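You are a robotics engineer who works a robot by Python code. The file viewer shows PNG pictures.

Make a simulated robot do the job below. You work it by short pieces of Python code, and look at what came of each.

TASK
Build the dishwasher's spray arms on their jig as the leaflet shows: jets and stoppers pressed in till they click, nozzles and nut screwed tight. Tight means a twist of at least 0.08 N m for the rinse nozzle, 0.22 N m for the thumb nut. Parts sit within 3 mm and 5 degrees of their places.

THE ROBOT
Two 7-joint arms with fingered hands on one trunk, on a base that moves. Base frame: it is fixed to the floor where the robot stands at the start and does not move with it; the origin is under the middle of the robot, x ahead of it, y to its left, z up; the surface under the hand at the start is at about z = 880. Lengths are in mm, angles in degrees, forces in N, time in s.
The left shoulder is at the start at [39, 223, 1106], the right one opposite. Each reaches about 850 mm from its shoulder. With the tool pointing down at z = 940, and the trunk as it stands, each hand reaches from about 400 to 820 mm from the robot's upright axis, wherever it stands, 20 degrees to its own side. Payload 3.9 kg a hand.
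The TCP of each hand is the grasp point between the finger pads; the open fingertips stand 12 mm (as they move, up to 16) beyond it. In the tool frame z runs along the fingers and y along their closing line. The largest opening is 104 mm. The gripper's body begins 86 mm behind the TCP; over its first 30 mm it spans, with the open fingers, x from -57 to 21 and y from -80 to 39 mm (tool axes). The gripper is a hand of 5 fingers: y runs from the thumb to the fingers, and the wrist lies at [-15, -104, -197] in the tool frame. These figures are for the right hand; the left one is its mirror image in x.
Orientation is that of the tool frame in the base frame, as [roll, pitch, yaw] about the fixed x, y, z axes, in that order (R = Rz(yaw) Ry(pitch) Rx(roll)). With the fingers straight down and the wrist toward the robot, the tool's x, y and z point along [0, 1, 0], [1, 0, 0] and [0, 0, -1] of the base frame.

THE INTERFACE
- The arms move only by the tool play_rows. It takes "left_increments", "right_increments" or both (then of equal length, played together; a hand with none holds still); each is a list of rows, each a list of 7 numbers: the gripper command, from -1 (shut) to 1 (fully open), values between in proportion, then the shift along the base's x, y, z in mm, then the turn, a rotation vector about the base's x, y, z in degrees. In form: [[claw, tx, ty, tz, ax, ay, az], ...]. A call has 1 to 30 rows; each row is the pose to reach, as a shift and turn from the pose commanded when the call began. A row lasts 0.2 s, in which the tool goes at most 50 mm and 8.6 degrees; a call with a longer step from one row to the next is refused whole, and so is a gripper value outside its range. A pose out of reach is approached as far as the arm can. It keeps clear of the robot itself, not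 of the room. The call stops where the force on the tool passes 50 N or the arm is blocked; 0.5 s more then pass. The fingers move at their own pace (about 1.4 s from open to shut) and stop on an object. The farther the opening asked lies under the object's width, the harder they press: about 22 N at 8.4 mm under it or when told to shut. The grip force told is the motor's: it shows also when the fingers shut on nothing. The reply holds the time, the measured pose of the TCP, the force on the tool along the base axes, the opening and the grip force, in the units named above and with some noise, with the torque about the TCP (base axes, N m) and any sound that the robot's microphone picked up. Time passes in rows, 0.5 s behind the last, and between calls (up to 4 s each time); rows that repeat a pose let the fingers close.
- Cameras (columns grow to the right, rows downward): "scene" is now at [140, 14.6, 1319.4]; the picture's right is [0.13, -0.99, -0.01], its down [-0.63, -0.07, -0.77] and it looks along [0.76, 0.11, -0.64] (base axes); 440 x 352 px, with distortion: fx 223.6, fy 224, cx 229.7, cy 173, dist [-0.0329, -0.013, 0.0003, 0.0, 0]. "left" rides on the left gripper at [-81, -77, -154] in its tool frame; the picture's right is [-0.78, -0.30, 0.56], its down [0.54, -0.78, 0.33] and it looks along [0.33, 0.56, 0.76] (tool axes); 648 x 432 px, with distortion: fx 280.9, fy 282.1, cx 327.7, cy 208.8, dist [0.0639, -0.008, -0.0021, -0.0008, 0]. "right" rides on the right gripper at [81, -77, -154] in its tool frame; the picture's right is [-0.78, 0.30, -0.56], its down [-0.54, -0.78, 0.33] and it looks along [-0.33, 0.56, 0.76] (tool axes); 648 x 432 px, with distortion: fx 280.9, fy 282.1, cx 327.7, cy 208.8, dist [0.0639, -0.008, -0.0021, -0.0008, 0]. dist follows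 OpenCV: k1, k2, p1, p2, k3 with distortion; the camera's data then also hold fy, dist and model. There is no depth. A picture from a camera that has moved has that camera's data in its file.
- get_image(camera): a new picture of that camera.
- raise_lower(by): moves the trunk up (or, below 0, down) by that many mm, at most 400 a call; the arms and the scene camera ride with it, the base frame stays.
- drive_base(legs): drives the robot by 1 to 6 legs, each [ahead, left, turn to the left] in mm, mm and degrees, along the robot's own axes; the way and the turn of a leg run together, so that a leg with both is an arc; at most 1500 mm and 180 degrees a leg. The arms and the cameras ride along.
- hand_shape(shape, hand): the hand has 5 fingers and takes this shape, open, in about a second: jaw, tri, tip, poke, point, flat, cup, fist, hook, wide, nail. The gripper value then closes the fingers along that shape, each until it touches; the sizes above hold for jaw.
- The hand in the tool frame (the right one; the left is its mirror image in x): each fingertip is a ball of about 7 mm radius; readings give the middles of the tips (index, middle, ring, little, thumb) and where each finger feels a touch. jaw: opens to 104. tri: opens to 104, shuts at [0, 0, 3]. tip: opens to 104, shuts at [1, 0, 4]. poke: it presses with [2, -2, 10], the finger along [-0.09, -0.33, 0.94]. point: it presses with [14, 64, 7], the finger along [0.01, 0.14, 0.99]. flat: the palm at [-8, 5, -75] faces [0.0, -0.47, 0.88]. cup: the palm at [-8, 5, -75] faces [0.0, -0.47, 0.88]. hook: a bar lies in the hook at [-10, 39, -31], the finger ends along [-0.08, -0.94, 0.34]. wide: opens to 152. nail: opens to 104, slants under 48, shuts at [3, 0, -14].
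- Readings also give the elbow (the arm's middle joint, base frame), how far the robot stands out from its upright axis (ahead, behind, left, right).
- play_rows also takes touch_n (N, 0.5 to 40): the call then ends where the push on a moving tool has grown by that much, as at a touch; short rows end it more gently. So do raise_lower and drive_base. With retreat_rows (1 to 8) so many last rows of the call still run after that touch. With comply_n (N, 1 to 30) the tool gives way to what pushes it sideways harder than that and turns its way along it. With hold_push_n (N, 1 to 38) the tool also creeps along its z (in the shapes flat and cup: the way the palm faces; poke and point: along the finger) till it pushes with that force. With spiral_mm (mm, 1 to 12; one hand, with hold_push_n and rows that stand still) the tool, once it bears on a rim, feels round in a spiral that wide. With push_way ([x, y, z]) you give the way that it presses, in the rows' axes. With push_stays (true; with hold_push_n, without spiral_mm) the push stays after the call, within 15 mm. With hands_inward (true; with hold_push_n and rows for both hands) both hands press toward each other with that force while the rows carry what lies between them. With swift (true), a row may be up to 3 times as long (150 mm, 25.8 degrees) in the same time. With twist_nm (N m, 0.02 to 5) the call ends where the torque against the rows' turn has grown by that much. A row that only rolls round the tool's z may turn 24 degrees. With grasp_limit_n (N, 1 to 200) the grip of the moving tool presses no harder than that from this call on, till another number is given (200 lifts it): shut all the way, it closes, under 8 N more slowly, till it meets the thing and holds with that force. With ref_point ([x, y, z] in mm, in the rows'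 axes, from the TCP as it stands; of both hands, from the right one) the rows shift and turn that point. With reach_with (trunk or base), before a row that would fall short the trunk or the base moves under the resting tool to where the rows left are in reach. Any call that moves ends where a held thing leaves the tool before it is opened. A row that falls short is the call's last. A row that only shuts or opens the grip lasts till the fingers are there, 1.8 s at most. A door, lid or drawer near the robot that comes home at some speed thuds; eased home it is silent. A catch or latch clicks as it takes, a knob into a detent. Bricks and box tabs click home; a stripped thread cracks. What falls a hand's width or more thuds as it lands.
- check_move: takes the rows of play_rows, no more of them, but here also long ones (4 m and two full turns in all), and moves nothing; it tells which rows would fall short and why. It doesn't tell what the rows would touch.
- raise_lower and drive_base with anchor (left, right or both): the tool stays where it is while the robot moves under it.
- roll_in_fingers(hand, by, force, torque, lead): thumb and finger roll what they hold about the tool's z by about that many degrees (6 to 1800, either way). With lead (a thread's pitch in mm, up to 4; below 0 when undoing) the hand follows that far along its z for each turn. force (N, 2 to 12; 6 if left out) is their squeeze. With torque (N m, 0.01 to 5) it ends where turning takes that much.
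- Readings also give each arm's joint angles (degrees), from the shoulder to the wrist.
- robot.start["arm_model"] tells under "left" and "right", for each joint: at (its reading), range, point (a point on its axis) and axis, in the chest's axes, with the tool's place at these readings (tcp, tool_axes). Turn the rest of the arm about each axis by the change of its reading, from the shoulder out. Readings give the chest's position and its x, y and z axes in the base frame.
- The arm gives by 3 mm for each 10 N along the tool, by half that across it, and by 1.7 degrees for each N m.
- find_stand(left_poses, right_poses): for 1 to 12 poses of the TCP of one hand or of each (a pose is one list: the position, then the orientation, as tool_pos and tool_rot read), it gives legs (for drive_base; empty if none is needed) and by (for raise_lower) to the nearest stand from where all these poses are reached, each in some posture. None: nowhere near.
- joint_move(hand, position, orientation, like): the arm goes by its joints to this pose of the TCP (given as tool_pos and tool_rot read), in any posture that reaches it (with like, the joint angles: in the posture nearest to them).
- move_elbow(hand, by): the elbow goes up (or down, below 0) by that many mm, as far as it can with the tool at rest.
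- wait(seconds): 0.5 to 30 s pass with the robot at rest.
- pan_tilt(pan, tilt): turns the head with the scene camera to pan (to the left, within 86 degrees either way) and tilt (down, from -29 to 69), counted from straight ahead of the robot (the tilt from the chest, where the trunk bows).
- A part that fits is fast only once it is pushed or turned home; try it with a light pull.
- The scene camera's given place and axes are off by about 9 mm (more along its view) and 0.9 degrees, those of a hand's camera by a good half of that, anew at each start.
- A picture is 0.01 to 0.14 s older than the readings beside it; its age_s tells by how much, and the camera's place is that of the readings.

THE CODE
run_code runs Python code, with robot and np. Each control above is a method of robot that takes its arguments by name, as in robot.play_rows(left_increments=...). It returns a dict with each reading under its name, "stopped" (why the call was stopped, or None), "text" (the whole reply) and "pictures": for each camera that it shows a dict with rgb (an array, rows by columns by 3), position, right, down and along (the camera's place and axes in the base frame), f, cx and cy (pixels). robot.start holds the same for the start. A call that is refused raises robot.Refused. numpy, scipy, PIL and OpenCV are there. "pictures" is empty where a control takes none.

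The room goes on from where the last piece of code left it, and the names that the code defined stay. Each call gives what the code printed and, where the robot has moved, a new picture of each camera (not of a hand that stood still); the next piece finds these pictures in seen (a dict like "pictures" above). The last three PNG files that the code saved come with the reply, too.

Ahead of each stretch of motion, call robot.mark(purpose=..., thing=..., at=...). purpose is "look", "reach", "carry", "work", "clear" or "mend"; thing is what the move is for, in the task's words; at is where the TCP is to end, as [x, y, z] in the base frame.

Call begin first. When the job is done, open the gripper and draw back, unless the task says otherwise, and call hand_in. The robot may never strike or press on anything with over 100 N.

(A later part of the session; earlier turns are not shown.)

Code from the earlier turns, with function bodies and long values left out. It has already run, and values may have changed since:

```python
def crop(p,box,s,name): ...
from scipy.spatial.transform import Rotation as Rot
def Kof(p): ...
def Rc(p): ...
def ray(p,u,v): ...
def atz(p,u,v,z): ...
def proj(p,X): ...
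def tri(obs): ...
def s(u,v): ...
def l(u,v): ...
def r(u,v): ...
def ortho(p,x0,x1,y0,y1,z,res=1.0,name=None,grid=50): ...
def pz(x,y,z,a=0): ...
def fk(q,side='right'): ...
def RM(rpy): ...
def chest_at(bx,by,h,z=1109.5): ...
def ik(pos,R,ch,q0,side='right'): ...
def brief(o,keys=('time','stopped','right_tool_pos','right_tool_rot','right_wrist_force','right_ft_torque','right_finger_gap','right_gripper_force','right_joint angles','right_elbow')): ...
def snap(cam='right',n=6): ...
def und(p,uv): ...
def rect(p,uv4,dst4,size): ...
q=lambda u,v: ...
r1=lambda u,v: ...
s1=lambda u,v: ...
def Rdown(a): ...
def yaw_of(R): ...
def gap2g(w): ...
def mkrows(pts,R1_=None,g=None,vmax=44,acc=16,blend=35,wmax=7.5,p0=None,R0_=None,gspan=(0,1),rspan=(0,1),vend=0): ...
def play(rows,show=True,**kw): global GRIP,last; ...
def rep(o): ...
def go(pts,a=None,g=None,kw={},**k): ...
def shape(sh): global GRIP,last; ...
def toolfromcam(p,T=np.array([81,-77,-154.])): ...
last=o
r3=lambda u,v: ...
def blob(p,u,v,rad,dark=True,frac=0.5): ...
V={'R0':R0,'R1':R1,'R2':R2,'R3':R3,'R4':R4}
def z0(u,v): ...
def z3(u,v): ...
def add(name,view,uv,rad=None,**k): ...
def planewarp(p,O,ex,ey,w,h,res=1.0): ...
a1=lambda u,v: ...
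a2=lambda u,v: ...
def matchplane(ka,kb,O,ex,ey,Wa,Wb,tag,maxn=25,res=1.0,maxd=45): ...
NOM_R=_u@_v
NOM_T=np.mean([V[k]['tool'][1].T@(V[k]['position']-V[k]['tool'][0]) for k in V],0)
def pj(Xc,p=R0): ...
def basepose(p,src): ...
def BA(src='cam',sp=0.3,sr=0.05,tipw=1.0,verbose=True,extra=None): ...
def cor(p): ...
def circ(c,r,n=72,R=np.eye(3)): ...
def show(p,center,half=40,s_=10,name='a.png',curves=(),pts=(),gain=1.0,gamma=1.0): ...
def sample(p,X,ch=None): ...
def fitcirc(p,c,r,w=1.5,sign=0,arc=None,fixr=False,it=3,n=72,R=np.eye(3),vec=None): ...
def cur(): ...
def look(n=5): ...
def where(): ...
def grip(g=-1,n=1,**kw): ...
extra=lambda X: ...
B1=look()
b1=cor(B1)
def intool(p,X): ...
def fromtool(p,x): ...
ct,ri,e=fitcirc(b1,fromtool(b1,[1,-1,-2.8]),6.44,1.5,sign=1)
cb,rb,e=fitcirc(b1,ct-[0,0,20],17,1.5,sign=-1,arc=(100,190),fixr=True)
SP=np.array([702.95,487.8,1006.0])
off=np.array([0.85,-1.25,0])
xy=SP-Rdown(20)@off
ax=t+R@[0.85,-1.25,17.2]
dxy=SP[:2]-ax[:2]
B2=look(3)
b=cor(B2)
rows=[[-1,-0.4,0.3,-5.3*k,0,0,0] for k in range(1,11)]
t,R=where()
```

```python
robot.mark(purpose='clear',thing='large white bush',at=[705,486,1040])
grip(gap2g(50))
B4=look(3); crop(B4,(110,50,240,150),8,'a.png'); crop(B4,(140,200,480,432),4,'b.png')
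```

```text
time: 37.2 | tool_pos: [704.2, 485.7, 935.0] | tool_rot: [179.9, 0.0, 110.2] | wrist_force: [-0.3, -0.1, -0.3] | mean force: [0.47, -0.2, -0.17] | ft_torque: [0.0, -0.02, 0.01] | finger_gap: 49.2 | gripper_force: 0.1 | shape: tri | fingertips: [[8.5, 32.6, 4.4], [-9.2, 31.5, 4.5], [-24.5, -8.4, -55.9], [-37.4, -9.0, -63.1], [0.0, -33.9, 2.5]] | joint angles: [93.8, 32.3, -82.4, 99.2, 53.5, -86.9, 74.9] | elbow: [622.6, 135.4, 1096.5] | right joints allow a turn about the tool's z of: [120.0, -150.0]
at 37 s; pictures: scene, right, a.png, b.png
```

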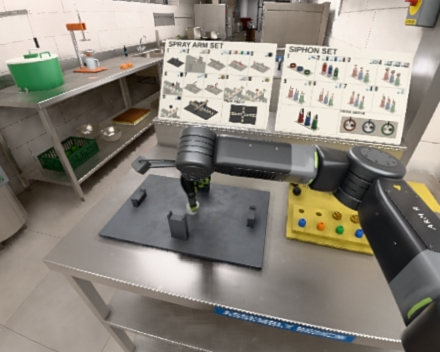

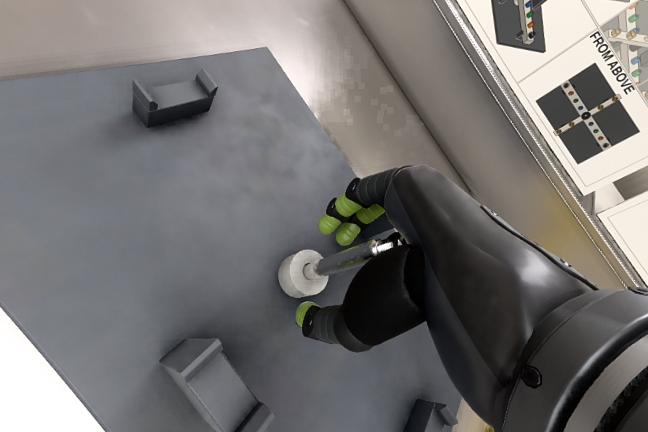

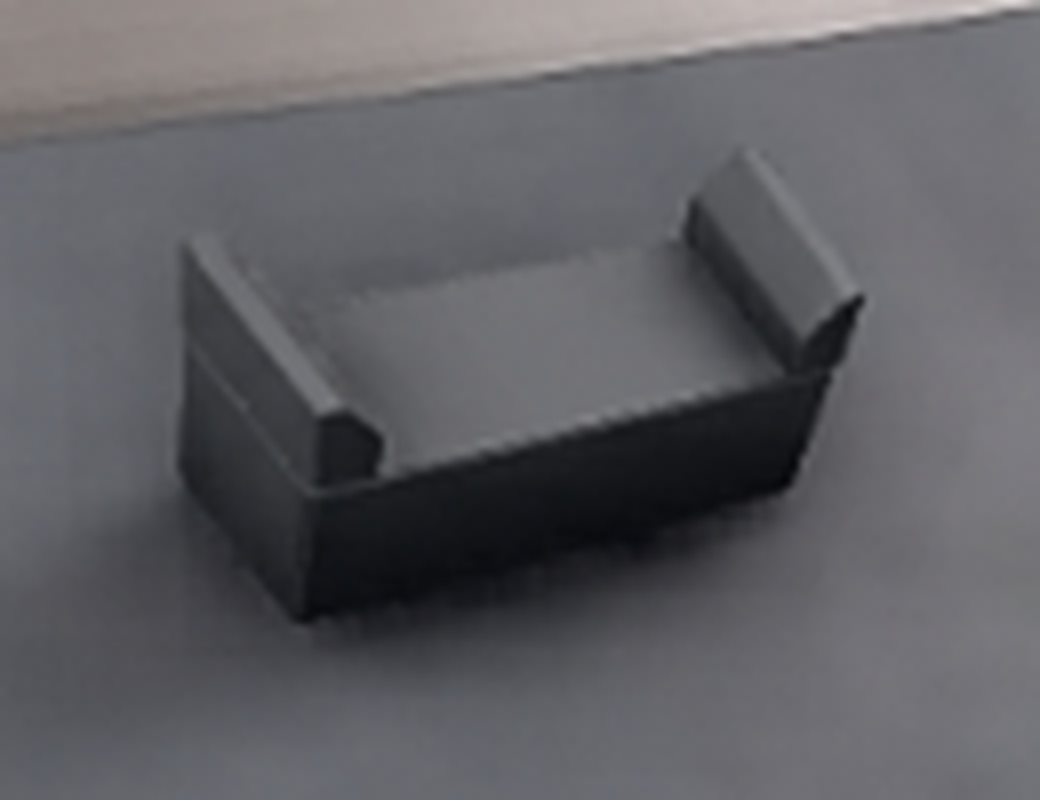

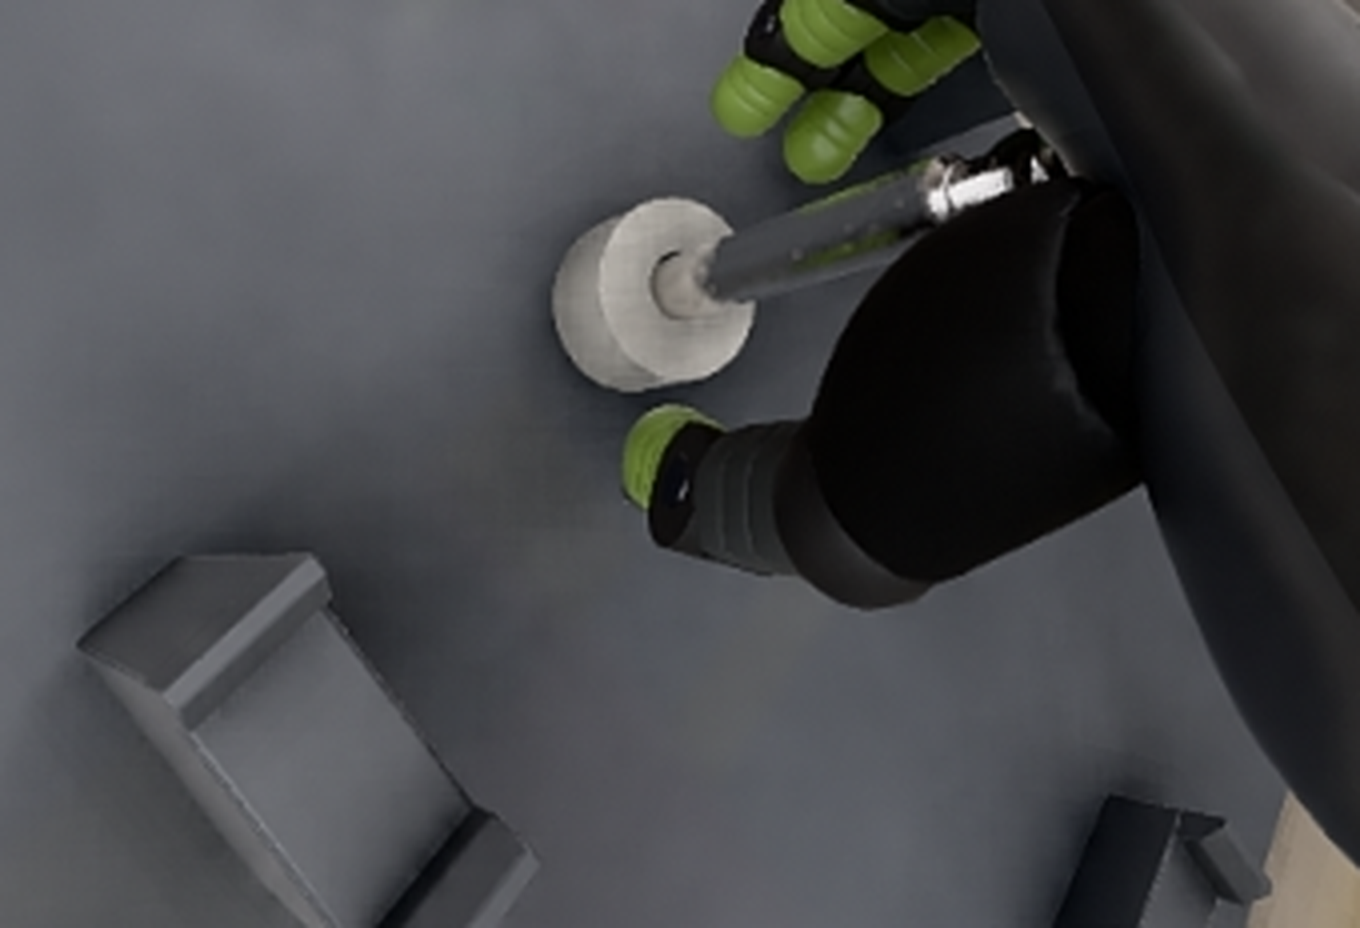

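```python
V['B1']=B1; V['B4']=B4
def zz(x0,y0,s_): return lambda u,v:(x0+(u+.5)/s_-.5,y0+(v+.5)/s_-.5)
fa,fb,f2,f1=zz(95,120,10),zz(110,50,8),zz(0,40,4),zz(180,140,4)
for nm,a,b_,c_,d_ in [('ls_bn',(290,603),(303,622),None,(315,190)),('ls_bf',(778,422),(790,489),(231,248),None),('ls_tn',(287,479),(318,417),None,None),('ls_tf',(820,291),(864,297),(212,184),None),('ls_sn',(289,519),(314,494),None,None),('ls_tnl',(168,333),(183,243),None,None),('ls_tfl',(711,160),(748,146),(165,132),None)]:
    add(nm,'B1',fa(*a)); add(nm,'B4',fb(*b_))
    if c_: add(nm,'R2',f2(*c_))
    if d_: add(nm,'R1',f1(*d_))
fa,fb=zz(115,320,5),zz(140,200,4)
for nm,a,b_,c_,d_ in [('ns_tln',(82,153),(164,693),None,None),('ns_tlf',(203,56),(310,553),None,None),('ns_trf',(382,281),(540,862),None,None),('ns_bln',(68,134),(78,644),None,(313,535)),('ns_sln',(108,182),(193,735),None,None),('rs_bf',(1092,275),(1110,797),None,None),('rs_tf',(1166,290),(1224,819),(910,1055),None),('rs_bn',(956,486),None,(737,1188),None)]:
    add(nm,'B1',fa(*a))
    if b_: add(nm,'B4',fb(*b_))
    if c_: add(nm,'R2',f2(*c_))
    if d_: add(nm,'R1',f1(*d_))
add('sp','B1',(283.8,266.9))
HE,XW,DV=BA('cam',sp=.6,sr=.1,extra=extra)
for k in XW:
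    if k[:3] in('ls_','ns_','rs_','sp'): print(k,XW[k])
print('jig yaw',[np.degrees(np.arctan2(-(XW[a]-XW[b_])[0],(XW[a]-XW[b_])[1])) for a,b_ in (('ls_bf','rs_bf'),('ls_tf','rs_tf'),('ls_bn','rs_bn'))])
print(XW['L0'],XW['L4'])
```

```text
cam cost 27.2 rms px 0.119 he [ 1.4  -5.06 -8.52  0.17 -0.51  0.18] sd [0.64 0.62 1.4  0.12 0.12 0.1 ]
   B1 [ 0.13  0.29  0.35 -0.06  0.05  0.04]
   B4 [-0.37 -0.36  0.04  0.07 -0.01  0.01]
   G1 [-0.14  0.09  0.46 -0.01  0.02 -0.  ]
   G2 [ 0.08 -0.25 -0.2  -0.02 -0.01 -0.  ]
   G3 [ 0.34  0.01 -0.06  0.01 -0.02 -0.  ]
   R0 [ 0.27 -0.33 -0.31  0.01  0.06 -0.  ]
   R1 [ 0.01  0.22 -0.35  0.06  0.02 -0.02]
   R2 [ 0.27 -0.05 -0.04 -0.02 -0.06 -0.01]
   R3 [-0.06  0.87  0.29  0.02 -0.05  0.02]
   R4 [-0.59 -0.37  0.23 -0.05  0.06 -0.02]
  tips [-0.35  0.2  -0.35  0.2 ]
  worst [('ns_bln', 'R1', [-0.2, -0.8]), ('ls_bf', 'R2', [-0.0, 0.6]), ('ls_bn', 'R1', [0.0, 0.5]), ('rs_bf', 'B1', [-0.1, 0.5])]
ls_bf [741.16 636.08 890.25]
ls_bn [693.77 641.47 887.47]
ls_sn [693.42 641.37 906.84]
ls_tf [741.32 635.83 919.44]
ls_tfl [741.81 651.6  919.78]
ls_tn [692.01 640.08 919.32]
ls_tnl [693.44 655.79 918.89]
ns_bln [607.27 514.6  889.24]
ns_sln [606.71 509.74 963.05]
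ns_tlf [622.36 514.44 967.48]
ns_tln [607.13 515.04 966.05]
ns_trf [619.16 475.15 967.11]
rs_bf [714.88 334.97 892.34]
rs_bn [666.53 338.31 891.61]
rs_tf [715.65 334.69 920.07]
sp [ 703.44  487.9  1005.62]
jig yaw [np.float64(-4.988238899139582), np.float64(-4.872925837012994), np.float64(-5.134283432152911)]
[869.48 147.8  910.62] [806.44 -21.89 910.59]
at 37 s; pictures: none, as the robot has not moved
```

```python
SP=np.array([703.3,487.8,1005.8]); JA=-5.0
_cur_cam=cur
def cur():
    t,R=_cur_cam(); t2=np.array(last['right_tool_pos'],float); R2_=RM(last['right_tool_rot'])
    return (t+t2)/2, Rot.from_matrix(np.array([R,R2_])).mean().as_matrix()
def cor(p):
    t,R=basepose(p,'cam'); dR=Rot.from_rotvec(HE[3:],degrees=True).as_matrix()
    TR=R@NOM_R.T; T_=t-TR@NOM_T
    if p.get('avg'):
        T_=(T_+p['tool'][0])/2; TR=Rot.from_matrix(np.array([TR,p['tool'][1]])).mean().as_matrix(); R=TR@NOM_R; t=T_+TR@NOM_T
    q=dict(p); q['position']=t+R@HE[:3]; q['right'],q['down'],q['along']=(R@dR).T; q['TR']=TR; q['T']=T_
    return q
_bp=basepose
def basepose(p,src):
    if src=='avg':
        t,R=_bp(p,'cam'); TR=R@NOM_R.T; T_=t-TR@NOM_T
        T_=(T_+p['tool'][0])/2; TR=Rot.from_matrix(np.array([TR,p['tool'][1]])).mean().as_matrix(); return T_+TR@NOM_T,TR@NOM_R
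    return _bp(p,src)
for src in ('tool','cam','avg'):
    he,X_,d=BA(src,sp=.6,sr=.1,extra=extra,verbose=(src=='avg')); dd=np.array(list(d.values())); print(src,he,np.sqrt((dd**2).mean(0)),X_['sp'],X_['L4'])
```

```text
tool [ 1.35 -5.06 -9.16  0.18 -0.53  0.23] [0.44 0.16 0.2  0.04 0.04 0.03] [ 702.61  488.09 1006.88] [805.37 -20.65 911.13]
cam [ 1.4  -5.06 -8.52  0.17 -0.51  0.18] [0.28 0.37 0.27 0.04 0.04 0.02] [ 703.44  487.9  1005.62] [806.44 -21.89 910.59]
avg cost 23.5 rms px 0.114 he [ 1.39 -5.07 -8.87  0.17 -0.52  0.2 ] sd [0.64 0.61 1.38 0.12 0.12 0.09]
   B1 [ 0.28  0.1   0.26 -0.06  0.04  0.02]
   B4 [-0.16 -0.14  0.02  0.05 -0.02  0.04]
   G1 [-0.08 -0.04  0.32 -0.02  0.01 -0.01]
   G2 [ 0.3  -0.06 -0.2   0.   -0.02  0.01]
   G3 [ 0.11 -0.1   0.2  -0.01 -0.02 -0.01]
   R0 [ 0.17 -0.29 -0.11 -0.03  0.    0.01]
   R1 [ 0.06  0.11 -0.26  0.03  0.02 -0.01]
   R2 [-0.28  0.08 -0.03  0.03  0.   -0.04]
   R3 [ 0.17  0.44  0.11  0.03 -0.05 -0.  ]
   R4 [-0.64 -0.09  0.02 -0.02  0.06 -0.  ]
  tips [-0.25  0.14 -0.25  0.14]
  worst [('ns_bln', 'R1', [-0.2, -0.7]), ('rs_bf', 'B1', [-0.1, 0.5]), ('ls_bn', 'R1', [0.1, 0.5]), ('ls_bf', 'R2', [-0.0, 0.5])]
avg [ 1.39 -5.07 -8.87  0.17 -0.52  0.2 ] [0.28 0.19 0.19 0.03 0.03 0.02] [ 703.03  488.   1006.26] [805.91 -21.27 910.87]
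at 37 s; pictures: none, as the robot has not moved
```

```python
HE,XW,DV=BA('avg',sp=.6,sr=.1,extra=extra,verbose=False)
def cor(p):
    t,R=basepose(p,'avg'); dR=Rot.from_rotvec(HE[3:],degrees=True).as_matrix()
    q=dict(p); q['position']=t+R@HE[:3]; q['right'],q['down'],q['along']=(R@dR).T
    q['TR']=R@NOM_R.T; q['T']=t-q['TR']@NOM_T
    return q
def cur():
    p=dict(robot.get_image(camera='right')['pictures']['right']); p['tool']=(np.array(last['right_tool_pos'],float),RM(last['right_tool_rot']))
    q=cor(p); return q['T'],q['TR']
SP=np.array([703.1,487.9,1006.2])
t,R=cur()
robot.mark(purpose='reach',thing='long wash arm',at=[806,-21,908])
go([[t[0],t[1],1060],[790,60,1010],[805.9,-21.3,975],[805.9,-21.3,938]],-20.4,g=gap2g(62),blend=[30,80,25],rspan=(.2,.9),gspan=(.3,.8)); where()
A1=look(); a=cor(A1)
LD=(XW['L0']-XW['L4']); LD[2]=0; LD/=np.linalg.norm(LD); LC=XW['L4'].copy()
hs=[]
for d_,r_ in ((181,6.5),(136,4.5),(92,4.5),(48,4.5),(0,6.5),(-48,4.5)):
    c,ri,e=fitcirc(a,LC+LD*d_,r_,2.0); hs.append(circ(c,ri)); print(d_,c,ri,e,proj(a,c))
show(a,(200,240),(200,100),3,'a.png',hs);
```

```text
time: 41.9 | tool_pos: [805.1, -19.6, 938.1] | tool_rot: [-180.0, -0.2, 69.5] | wrist_force: [-0.2, 0.1, -0.1] | ft_torque: [-0.01, -0.02, -0.02] | finger_gap: 62.9 | gripper_force: 0.0 | shape: tri | fingertips: [[8.2, 37.9, 4.2], [-9.5, 37.6, 3.2], [-24.8, -7.3, -55.2], [-36.5, -9.2, -61.5], [-0.5, -38.6, 3.8]] | joint angles: [87.3, 95.2, -76.5, 102.1, 60.3, -75.0, 60.1] | elbow: [448.6, -159.2, 1112.6] | right joints allow a turn about the tool's z of: [130.0, -140.0]
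TCP(cam) [805.43 -19.74 937.96] [-179.98   -0.17   69.48]
181 [869.06 148.02 910.87] 7.4 0.079 [[ 38.91 120.28]]
136 [853.32 105.9  910.87] 4.63 0.091 [[128.84 170.06]]
92 [838.02  64.76 910.87] 4.58 0.038 [[198.97 209.06]]
48 [822.66  23.57 910.87] 4.57 0.098 [[256.97 241.76]]
0 [805.81 -21.24 910.87] 6.54 0.123 [[310.43 272.46]]
-48 [788.76 -64.49 910.87] 4.48 0.12 [[355.28 299.52]]
at 42 s; pictures: scene, right, a.png
```

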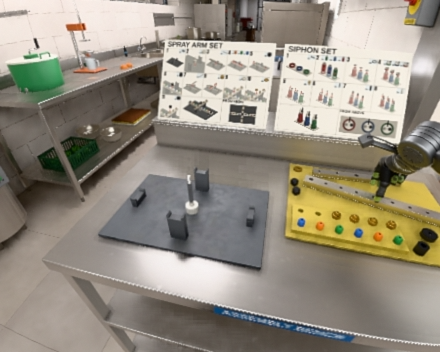

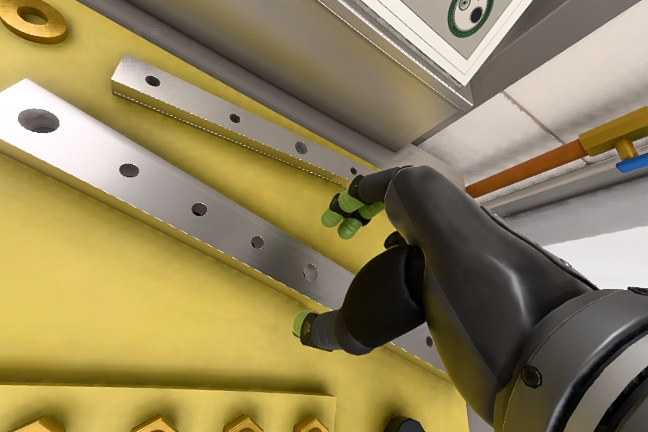

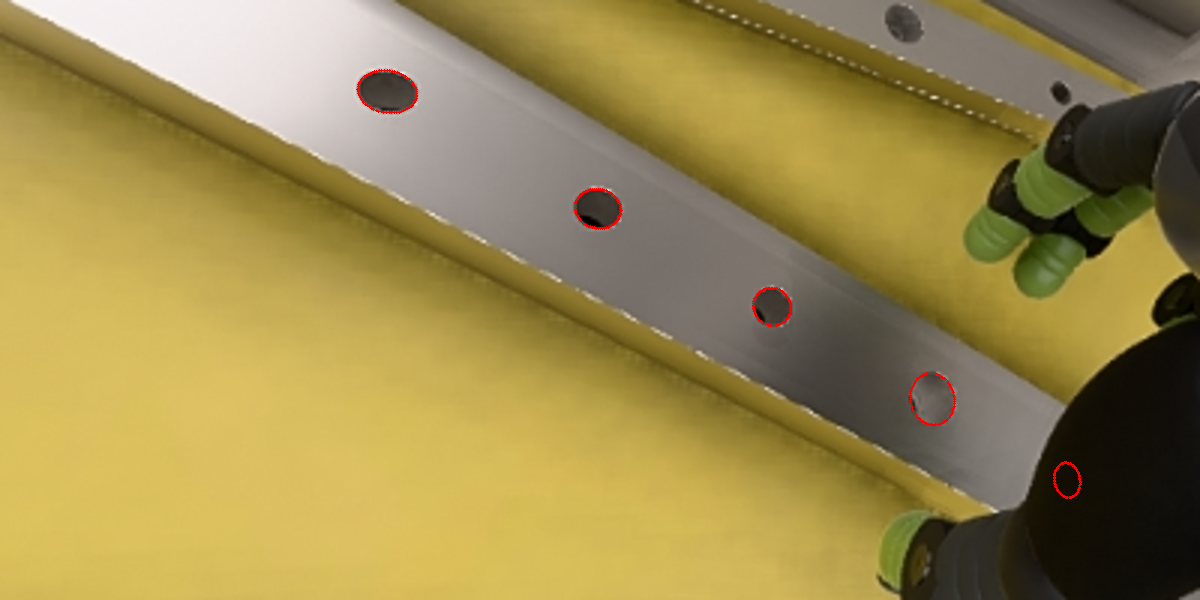

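```python
go([805.8,-21.3,907.5],-20.4,vmax=14,acc=7); where()
a=cor(look(2)); c,ri,e=fitcirc(a,LC+LD*92,4.58,2.0); print(c,ri,e)
if np.linalg.norm(c-(LC+LD*92))<2 and e<.2:
    grip(-1,grasp_limit_n=200); where()
    A2=look(3); a=cor(A2)
    HL={}
    for d_,r_ in ((136,4.58),(92,4.58),(48,4.58),(0,6.5)):
        c,ri,e=fitcirc(a,LC+LD*d_,r_,2.0); HL[d_]=intool(a,c); print(d_,c,ri,e,HL[d_])
    robot.mark(purpose='carry',thing='long wash arm',at=[703,488,929])
    play([[-1,0,0,z,0,0,0] for z in (4,11,21,32,40)]); where()
    A3=look(3); a=cor(A3)
    for d_,r_ in ((136,4.58),(92,4.58),(48,4.58),(0,6.5)):
        c,ri,e=fitcirc(a,fromtool(a,HL[d_]),r_,2.5); print(d_,ri,e,intool(a,c))
```

```text
time: 43.1 | tool_pos: [806.0, -21.6, 908.3] | tool_rot: [179.9, 0.0, 69.4] | wrist_force: [-0.4, 0.3, -1.0] | ft_torque: [0.01, 0.03, -0.02] | finger_gap: 62.9 | gripper_force: 0.1 | shape: tri | fingertips: [[8.2, 37.9, 4.2], [-9.5, 37.6, 3.2], [-24.8, -7.3, -55.2], [-36.5, -9.2, -61.5], [-0.5, -38.6, 3.8]] | joint angles: [84.2, 95.6, -79.3, 102.2, 58.5, -69.8, 63.0] | elbow: [446.1, -160.2, 1112.8] | right joints allow a turn about the tool's z of: [140.0, -140.0]
TCP(cam) [805.92 -21.37 907.51] [179.99  -0.13  69.44]
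[838.39  64.74 910.87] 4.63 0.088
time: 45.2 | tool_pos: [805.9, -22.0, 907.9] | tool_rot: [179.9, 0.0, 69.4] | wrist_force: [-0.1, 0.1, -0.2] | mean force: [0.14, -0.07, 0.1] | ft_torque: [-0.01, -0.02, -0.08] | finger_gap: 28.4 | gripper_force: 22.1 | shape: tri | fingertips: [[8.6, 20.7, 4.3], [-8.2, 21.1, 2.8], [-25.1, -6.7, -61.4], [-35.5, -6.5, -67.0], [0.3, -24.2, 3.4]] | touch: [[8.8, 16.8, 3.7], [-9.0, 17.4, 2.3], -, -, [-0.3, -19.1, 2.6]] | joint angles: [84.2, 95.6, -79.3, 102.3, 58.5, -69.8, 63.1] | elbow: [446.1, -160.2, 1112.8] | right joints allow a turn about the tool's z of: [140.0, -140.0]
TCP(cam) [805.81 -21.79 907.14] [179.98  -0.11  69.41]
136 [852.3  106.62 910.87] 4.68 0.033 [136.57  -1.65  -3.47]
92 [836.77  65.42 910.87] 4.65 0.07 [92.54 -1.69 -3.56]
48 [821.29  24.09 910.87] 4.62 0.092 [48.4  -1.65 -3.64]
0 [804.37 -21.07 910.87] 6.88 0.098 [ 0.17 -1.6  -3.73]
time: 46.8 | tool_pos: [806.4, -22.0, 948.5] | tool_rot: [179.9, 0.0, 69.4] | wrist_force: [-0.6, -0.1, -3.7] | ft_torque: [0.02, -0.02, 0.0] | finger_gap: 27.3 | gripper_force: 22.0 | shape: tri | fingertips: [[7.9, 21.3, 3.9], [-8.3, 22.1, 2.5], [-24.8, -5.0, -65.5], [-37.1, -5.1, -70.9], [0.3, -24.2, 3.4]] | touch: [[8.1, 17.1, 4.2], [-9.5, 16.9, 3.3], -, -, [-0.3, -19.3, 3.3]] | joint angles: [86.7, 95.2, -74.2, 101.7, 61.0, -76.2, 58.8] | elbow: [447.6, -158.4, 1110.8] | right joints allow a turn about the tool's z of: [130.0, -140.0]
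TCP(cam) [806.44 -21.66 948.51] [179.93  -0.04  69.42]
136 4.63 0.062 [135.77  -1.68  -3.47]
92 4.59 0.067 [92.25 -1.66 -3.56]
48 4.56 0.073 [48.37 -1.57 -3.64]
0 6.66 0.124 [ 0.28 -1.63 -3.73]
at 47 s; pictures: scene, right
```

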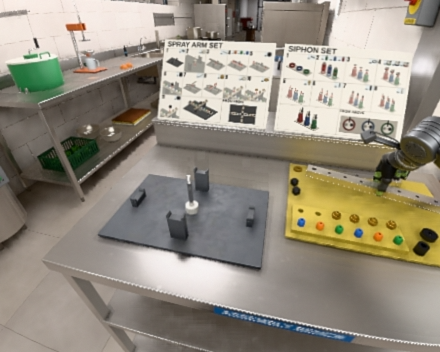

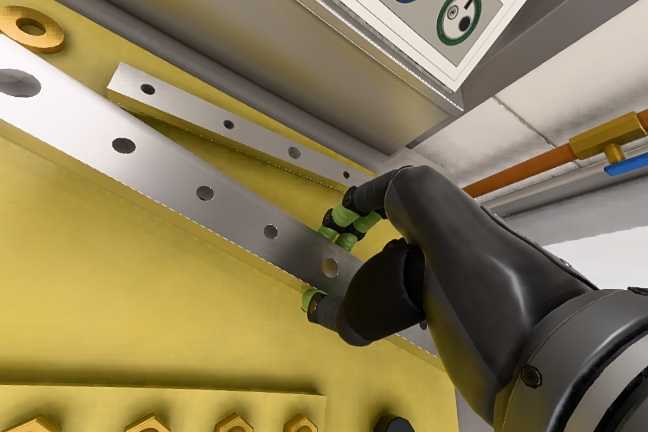

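```python
offL=np.array([0.3,-1.6,0]); xy=SP-Rdown(JA)@offL
t,R=cur()
go([[t[0]-10,t[1]+20,1052],[xy[0],xy[1],1052],[xy[0],xy[1],1030]],JA,vmax=38,acc=11,blend=[70,18],rspan=(.1,.85)); where()
A4=look(); a=cor(A4)
for d_,r_ in ((136,4.58),(92,4.58),(48,4.58),(0,6.5)):
    c,ri,e=fitcirc(a,fromtool(a,HL[d_]),r_,2.5); print(d_,ri,e,intool(a,c),c)
show(a,(190,200),(190,160),3,'a.png',pts=[XW[k] for k in XW if k[:3] in('ls_','ns_','sp')]);
```

```text
time: 51.6 | tool_pos: [704.2, 488.7, 1027.4] | tool_rot: [-179.8, 0.3, 85.2] | wrist_force: [-0.5, -0.9, -2.3] | ft_torque: [0.01, 0.01, 0.0] | finger_gap: 27.3 | gripper_force: 22.3 | shape: tri | fingertips: [[7.9, 21.3, 3.9], [-8.3, 22.1, 2.5], [-24.8, -5.0, -65.5], [-37.1, -5.1, -70.9], [0.3, -24.2, 3.4]] | touch: [[7.7, 17.5, 3.9], [-8.3, 16.9, 2.8], -, -, [0.5, -18.9, 3.1]] | joint angles: [109.7, 23.2, -87.5, 88.6, 65.5, -103.1, 93.7] | elbow: [613.8, 180.9, 1182.6] | right joints allow a turn about the tool's z of: [80.0, -160.0]
TCP(cam) [ 704.22  488.44 1027.07] [-179.78    0.22   85.17]
136 4.61 0.076 [135.98  -1.88  -3.47] [ 713.81  624.11 1030.02]
92 4.64 0.072 [92.22 -1.74 -3.56] [ 710.27  580.5  1030.27]
48 4.58 0.066 [48.37 -1.57 -3.64] [ 706.74  536.78 1030.53]
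0 6.61 0.086 [ 0.47 -1.48 -3.74] [ 702.8   489.05 1030.81]
at 52 s; pictures: scene, right, left, a.png
```

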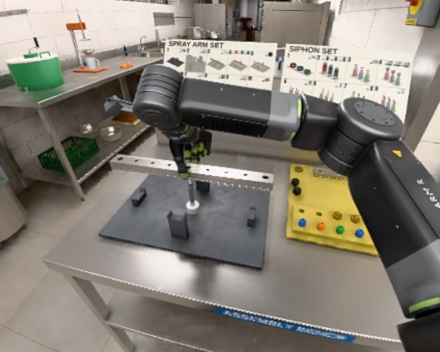

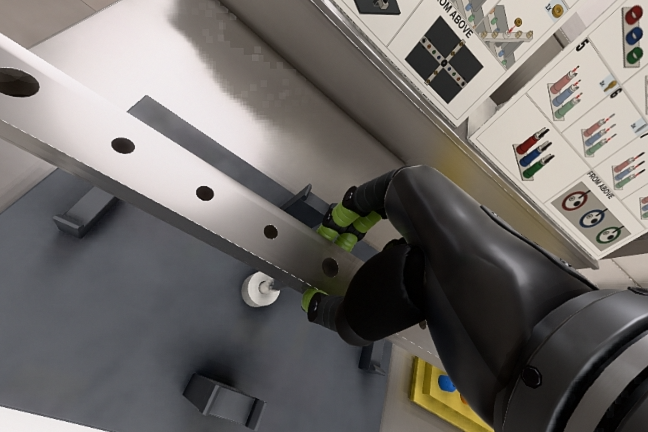

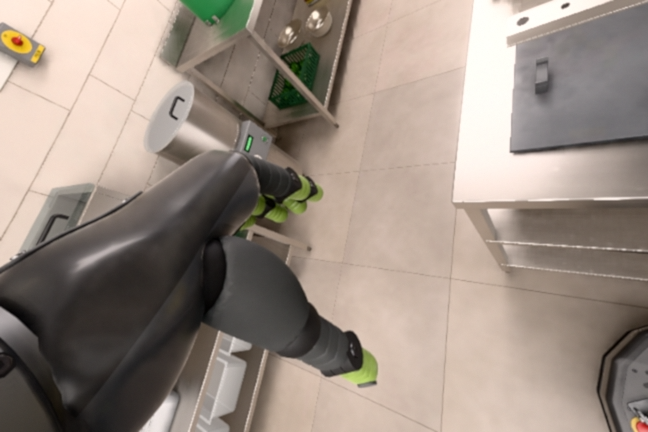

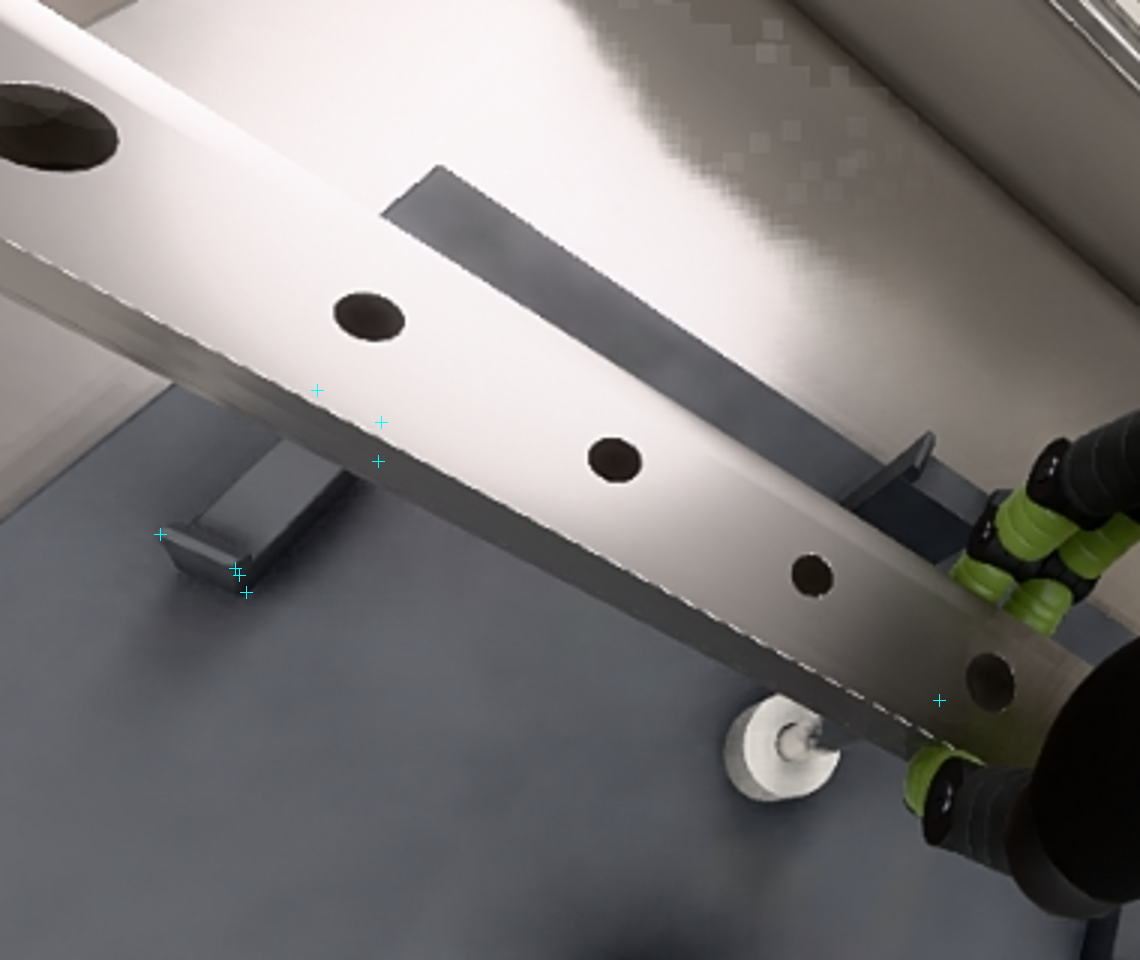

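```python
rows=[[-1,0.4,-1.1,-min(5.0*k-2,102),0,0,-0.35] for k in range(1,22)]
play(rows,touch_n=6); t,R=where()
A5=look(3); a=cor(A5)
for d_,r_ in ((136,4.58),(92,4.58),(48,4.58)):
    c,ri,e=fitcirc(a,fromtool(a,HL[d_]),r_,2.5); print(d_,ri,e,intool(a,c),c)
```

```text
time: 56.3 | tool_pos: [705.0, 485.7, 941.2] | tool_rot: [-179.8, 0.3, 84.5] | wrist_force: [-0.1, 0.4, -0.8] | ft_torque: [-0.02, -0.01, -0.09] | finger_gap: 26.3 | gripper_force: 22.0 | shape: tri | fingertips: [[9.8, 20.0, 3.3], [-8.9, 20.2, 3.9], [-24.6, -4.5, -64.7], [-37.1, -5.1, -70.9], [1.3, -25.0, 3.4]] | touch: [[9.3, 16.7, 3.6], [-9.0, 15.7, 4.2], -, -, [1.2, -19.8, 2.1]] | joint angles: [102.7, 24.5, -92.7, 92.5, 60.0, -97.6, 100.3] | elbow: [616.2, 175.9, 1139.8] | right joints allow a turn about the tool's z of: [90.0, -180.0] | stopped in row 21 (right hand): the force on the tool changed by as much as was asked; the commanded pose now lies on the row's line, as far along as the tool got
TCP(cam) [705.15 485.81 940.11] [-179.82    0.28   84.52]
136 4.66 0.068 [137.27   0.97  -3.49] [719.25 622.37 942.92]
92 4.67 0.029 [93.06 -0.2  -3.57] [713.86 578.48 943.22]
48 4.61 0.064 [49.1  -1.38 -3.65] [708.48 534.83 943.52]
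at 56 s; pictures: scene, right
```

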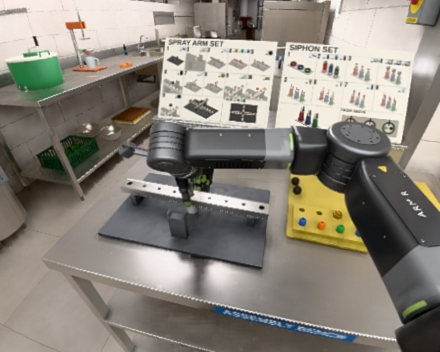

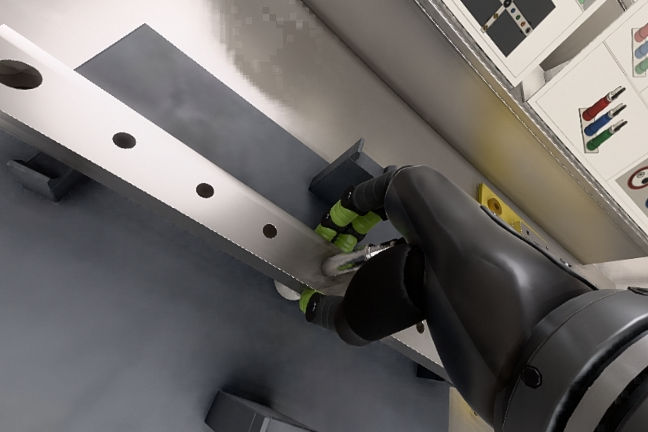

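```python
rows=[[-1,0,0.3,1.2,0,0,1.0],[-1,0,0.5,1.5,0,0,1.9],[-1,0,0.5,0,0,0,1.9]]+[[-1,0,0.5,-2.5*k,0,0,1.9] for k in range(1,7)]
play(rows,touch_n=6); t,R=where()
A5=look(3); a=cor(A5)
for d_,r_ in ((136,4.58),(92,4.58),(48,4.58)):
    c,ri,e=fitcirc(a,fromtool(a,HL[d_]),r_,3); print(d_,ri,e,intool(a,c),c)
```

```text
time: 58.8 | tool_pos: [706.4, 485.4, 928.8] | tool_rot: [179.8, 0.0, 86.7] | wrist_force: [1.2, -0.2, -1.6] | ft_torque: [-0.03, -0.06, -0.16] | finger_gap: 25.9 | gripper_force: 21.7 | shape: tri | fingertips: [[9.8, 20.0, 3.3], [-8.9, 20.2, 3.9], [-24.6, -4.5, -64.7], [-37.1, -5.1, -70.9], [1.3, -25.0, 3.4]] | touch: [[10.6, 15.9, 4.2], [-8.1, 15.7, 4.0], -, -, [0.0, -19.7, 3.6]] | joint angles: [101.5, 25.4, -93.0, 93.9, 58.3, -95.9, 99.3] | elbow: [617.1, 172.9, 1128.2] | right joints allow a turn about the tool's z of: [100.0, -180.0] | stopped in row 9 (right hand): the force on the tool changed by as much as was asked; the commanded pose now lies on the row's line, as far along as the tool got
TCP(cam) [706.3  485.42 929.37] [179.77   0.08  86.74]
136 4.64 0.053 [136.94   0.36  -3.47] [714.43 622.12 932.65]
92 4.64 0.05 [93.02 -0.6  -3.55] [710.97 578.33 932.8 ]
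48 4.55 0.06 [49.17 -1.69 -3.64] [707.39 534.61 932.94]
at 59 s; pictures: scene, right
```

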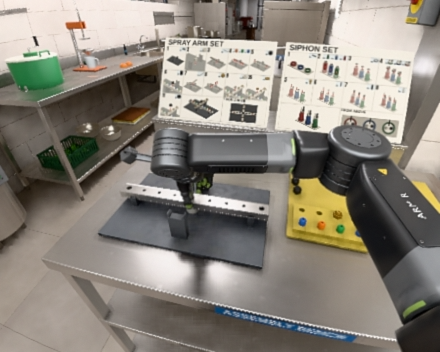

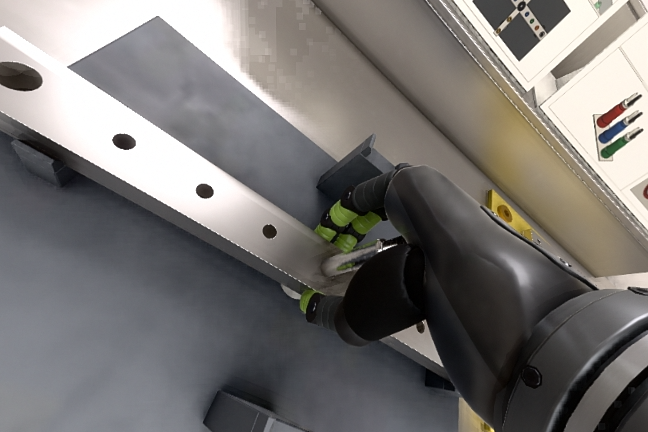

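```python
robot.mark(purpose='clear',thing='long wash arm',at=[705,486,1040])
play([[gap2g(36),0,0,0,0,0,0],[gap2g(46),0,0,0,0,0,0],[gap2g(50),-1,1,4,0,0,0],[gap2g(50),-1,1,18,0,0,0],[gap2g(50),-1,1,44,0,0,0],[gap2g(50),-1,1,74,0,0,0],[gap2g(50),-1,1,96,0,0,0],[gap2g(50),-1,-8,106,0,0,0]]); where()
A6=look(); a=cor(A6)
JD=np.array([np.sin(np.radians(5)),np.cos(np.radians(5)),0]); HC=np.array([SP[0],SP[1],932.3]); hs=[]
for d_,r_ in ((180.6,7.4),(136,4.6),(92,4.6),(48,4.6),(-48,4.6),(-92,4.6),(-136,4.6)):
    c,ri,e=fitcirc(a,HC+JD*d_,r_,2); hs.append(circ(c,ri)); print(d_,ri,e,c,c-(HC+JD*d_))
show(a,(230,280),(230,150),3,'a.png',hs);
```

```text
time: 62.0 | tool_pos: [704.4, 478.5, 1036.7] | tool_rot: [179.8, 0.0, 86.7] | wrist_force: [0.5, 0.4, -0.2] | ft_torque: [-0.02, 0.0, -0.01] | finger_gap: 48.0 | gripper_force: 0.0 | shape: tri | fingertips: [[8.2, 32.4, 5.2], [-8.8, 32.2, 3.4], [-25.2, -7.5, -56.7], [-36.0, -9.3, -62.0], [-0.3, -31.9, 3.0]] | joint angles: [111.7, 25.3, -86.9, 90.8, 66.5, -103.4, 92.0] | elbow: [612.6, 168.0, 1180.6] | right joints allow a turn about the tool's z of: [80.0, -160.0]
TCP(cam) [ 705.03  478.42 1036.61] [179.77   0.08  86.74]
180.6 7.4 0.062 [718.47 668.2  932.3 ] [-0.37  0.39  0.  ]
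136 4.6 0.061 [714.88 623.4  932.3 ] [-0.07  0.02  0.  ]
92 4.6 0.087 [711.36 579.5  932.3 ] [ 0.24 -0.05  0.  ]
48 4.52 0.069 [707.65 535.59 932.3 ] [ 0.37 -0.13  0.  ]
-48 4.44 0.083 [699.8  440.15 932.3 ] [0.88 0.07 0.  ]
-92 4.48 0.242 [694.77 395.85 932.3 ] [-0.31 -0.4   0.  ]
-136 4.48 0.074 [689.17 352.18 932.3 ] [-2.08 -0.24  0.  ]
at 62 s; pictures: scene, right, a.png
```

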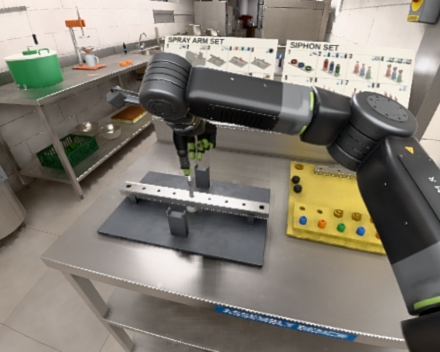

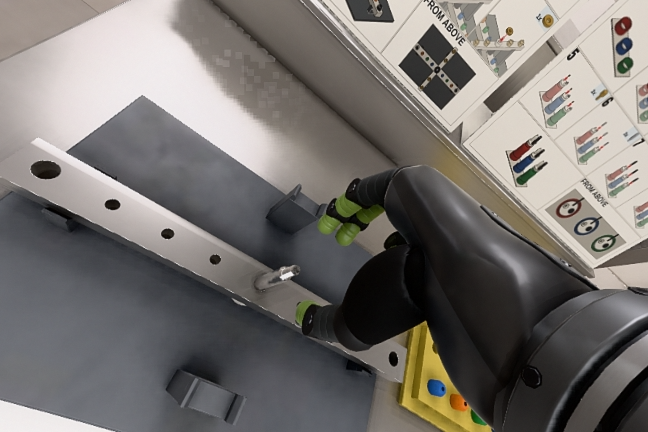

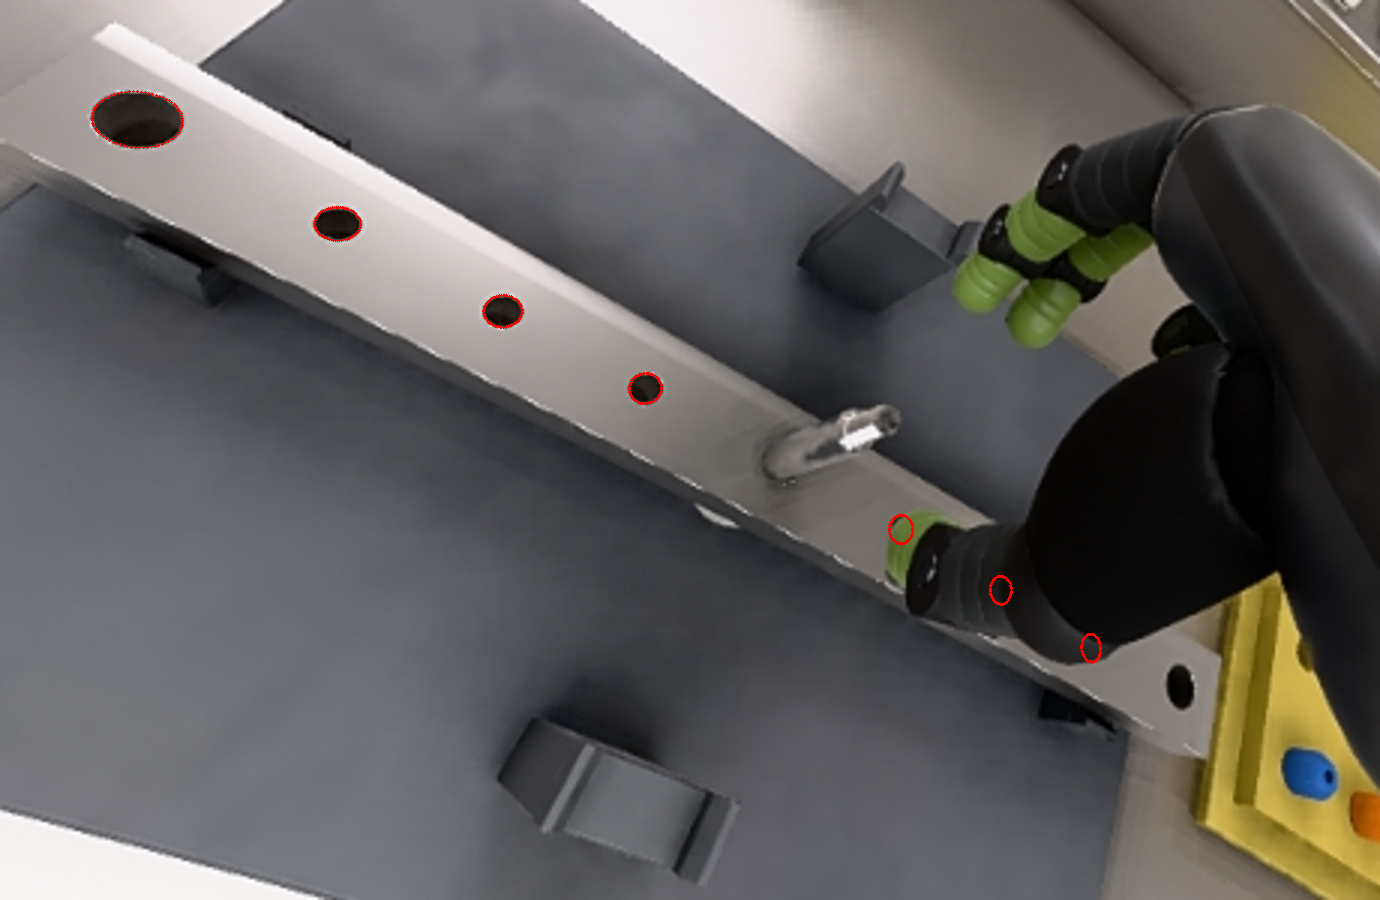

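```python
c,ri,e=fitcirc(a,HC-JD*180.6,7.4,2); print(c,ri,e,c-(HC-JD*180.6))
V['A6']=A6
JB=XW['jB']; print(JB,XW['jO'],XW['jG'])
robot.mark(purpose='reach',thing='blue jet',at=[float(JB[0]),float(JB[1]),916])
go([[690,260,1010],[JB[0],JB[1],975],[JB[0],JB[1],945]],-5,g=gap2g(38),blend=[70,20]); where()
J1=look(); a=cor(J1)
show(a,(250,270),(170,110),4,'a.png',pts=[XW['jB'],XW['jO'],XW['jG'],XW['H0'],XW['H1']]);
show(a,XW['jB'],28,16,'b.png');
```

```text
[689.29 306.91 932.3 ] 7.29 0.144 [ 1.93 -1.08  0.  ]
[682.62 202.31 918.02] [677.13 157.71 918.39] [670.34 112.57 920.23]
time: 65.2 | tool_pos: [682.2, 202.4, 943.0] | tool_rot: [-179.6, 0.1, 85.3] | wrist_force: [-0.2, -0.4, -0.7] | ft_torque: [0.0, 0.05, -0.03] | finger_gap: 40.2 | gripper_force: 0.0 | shape: tri | fingertips: [[8.0, 26.9, 4.0], [-8.7, 28.5, 4.9], [-25.2, -7.5, -56.7], [-36.0, -9.3, -62.0], [0.2, -27.0, 2.5]] | joint angles: [101.9, 77.7, -87.8, 132.2, 59.7, -93.5, 86.1] | elbow: [528.9, -98.8, 1112.6] | right joints allow a turn about the tool's z of: [90.0, -240.0]
TCP(cam) [682.32 202.9  943.01] [-179.59    0.12   85.37]
at 65 s; pictures: scene, right, a.png, b.png
```

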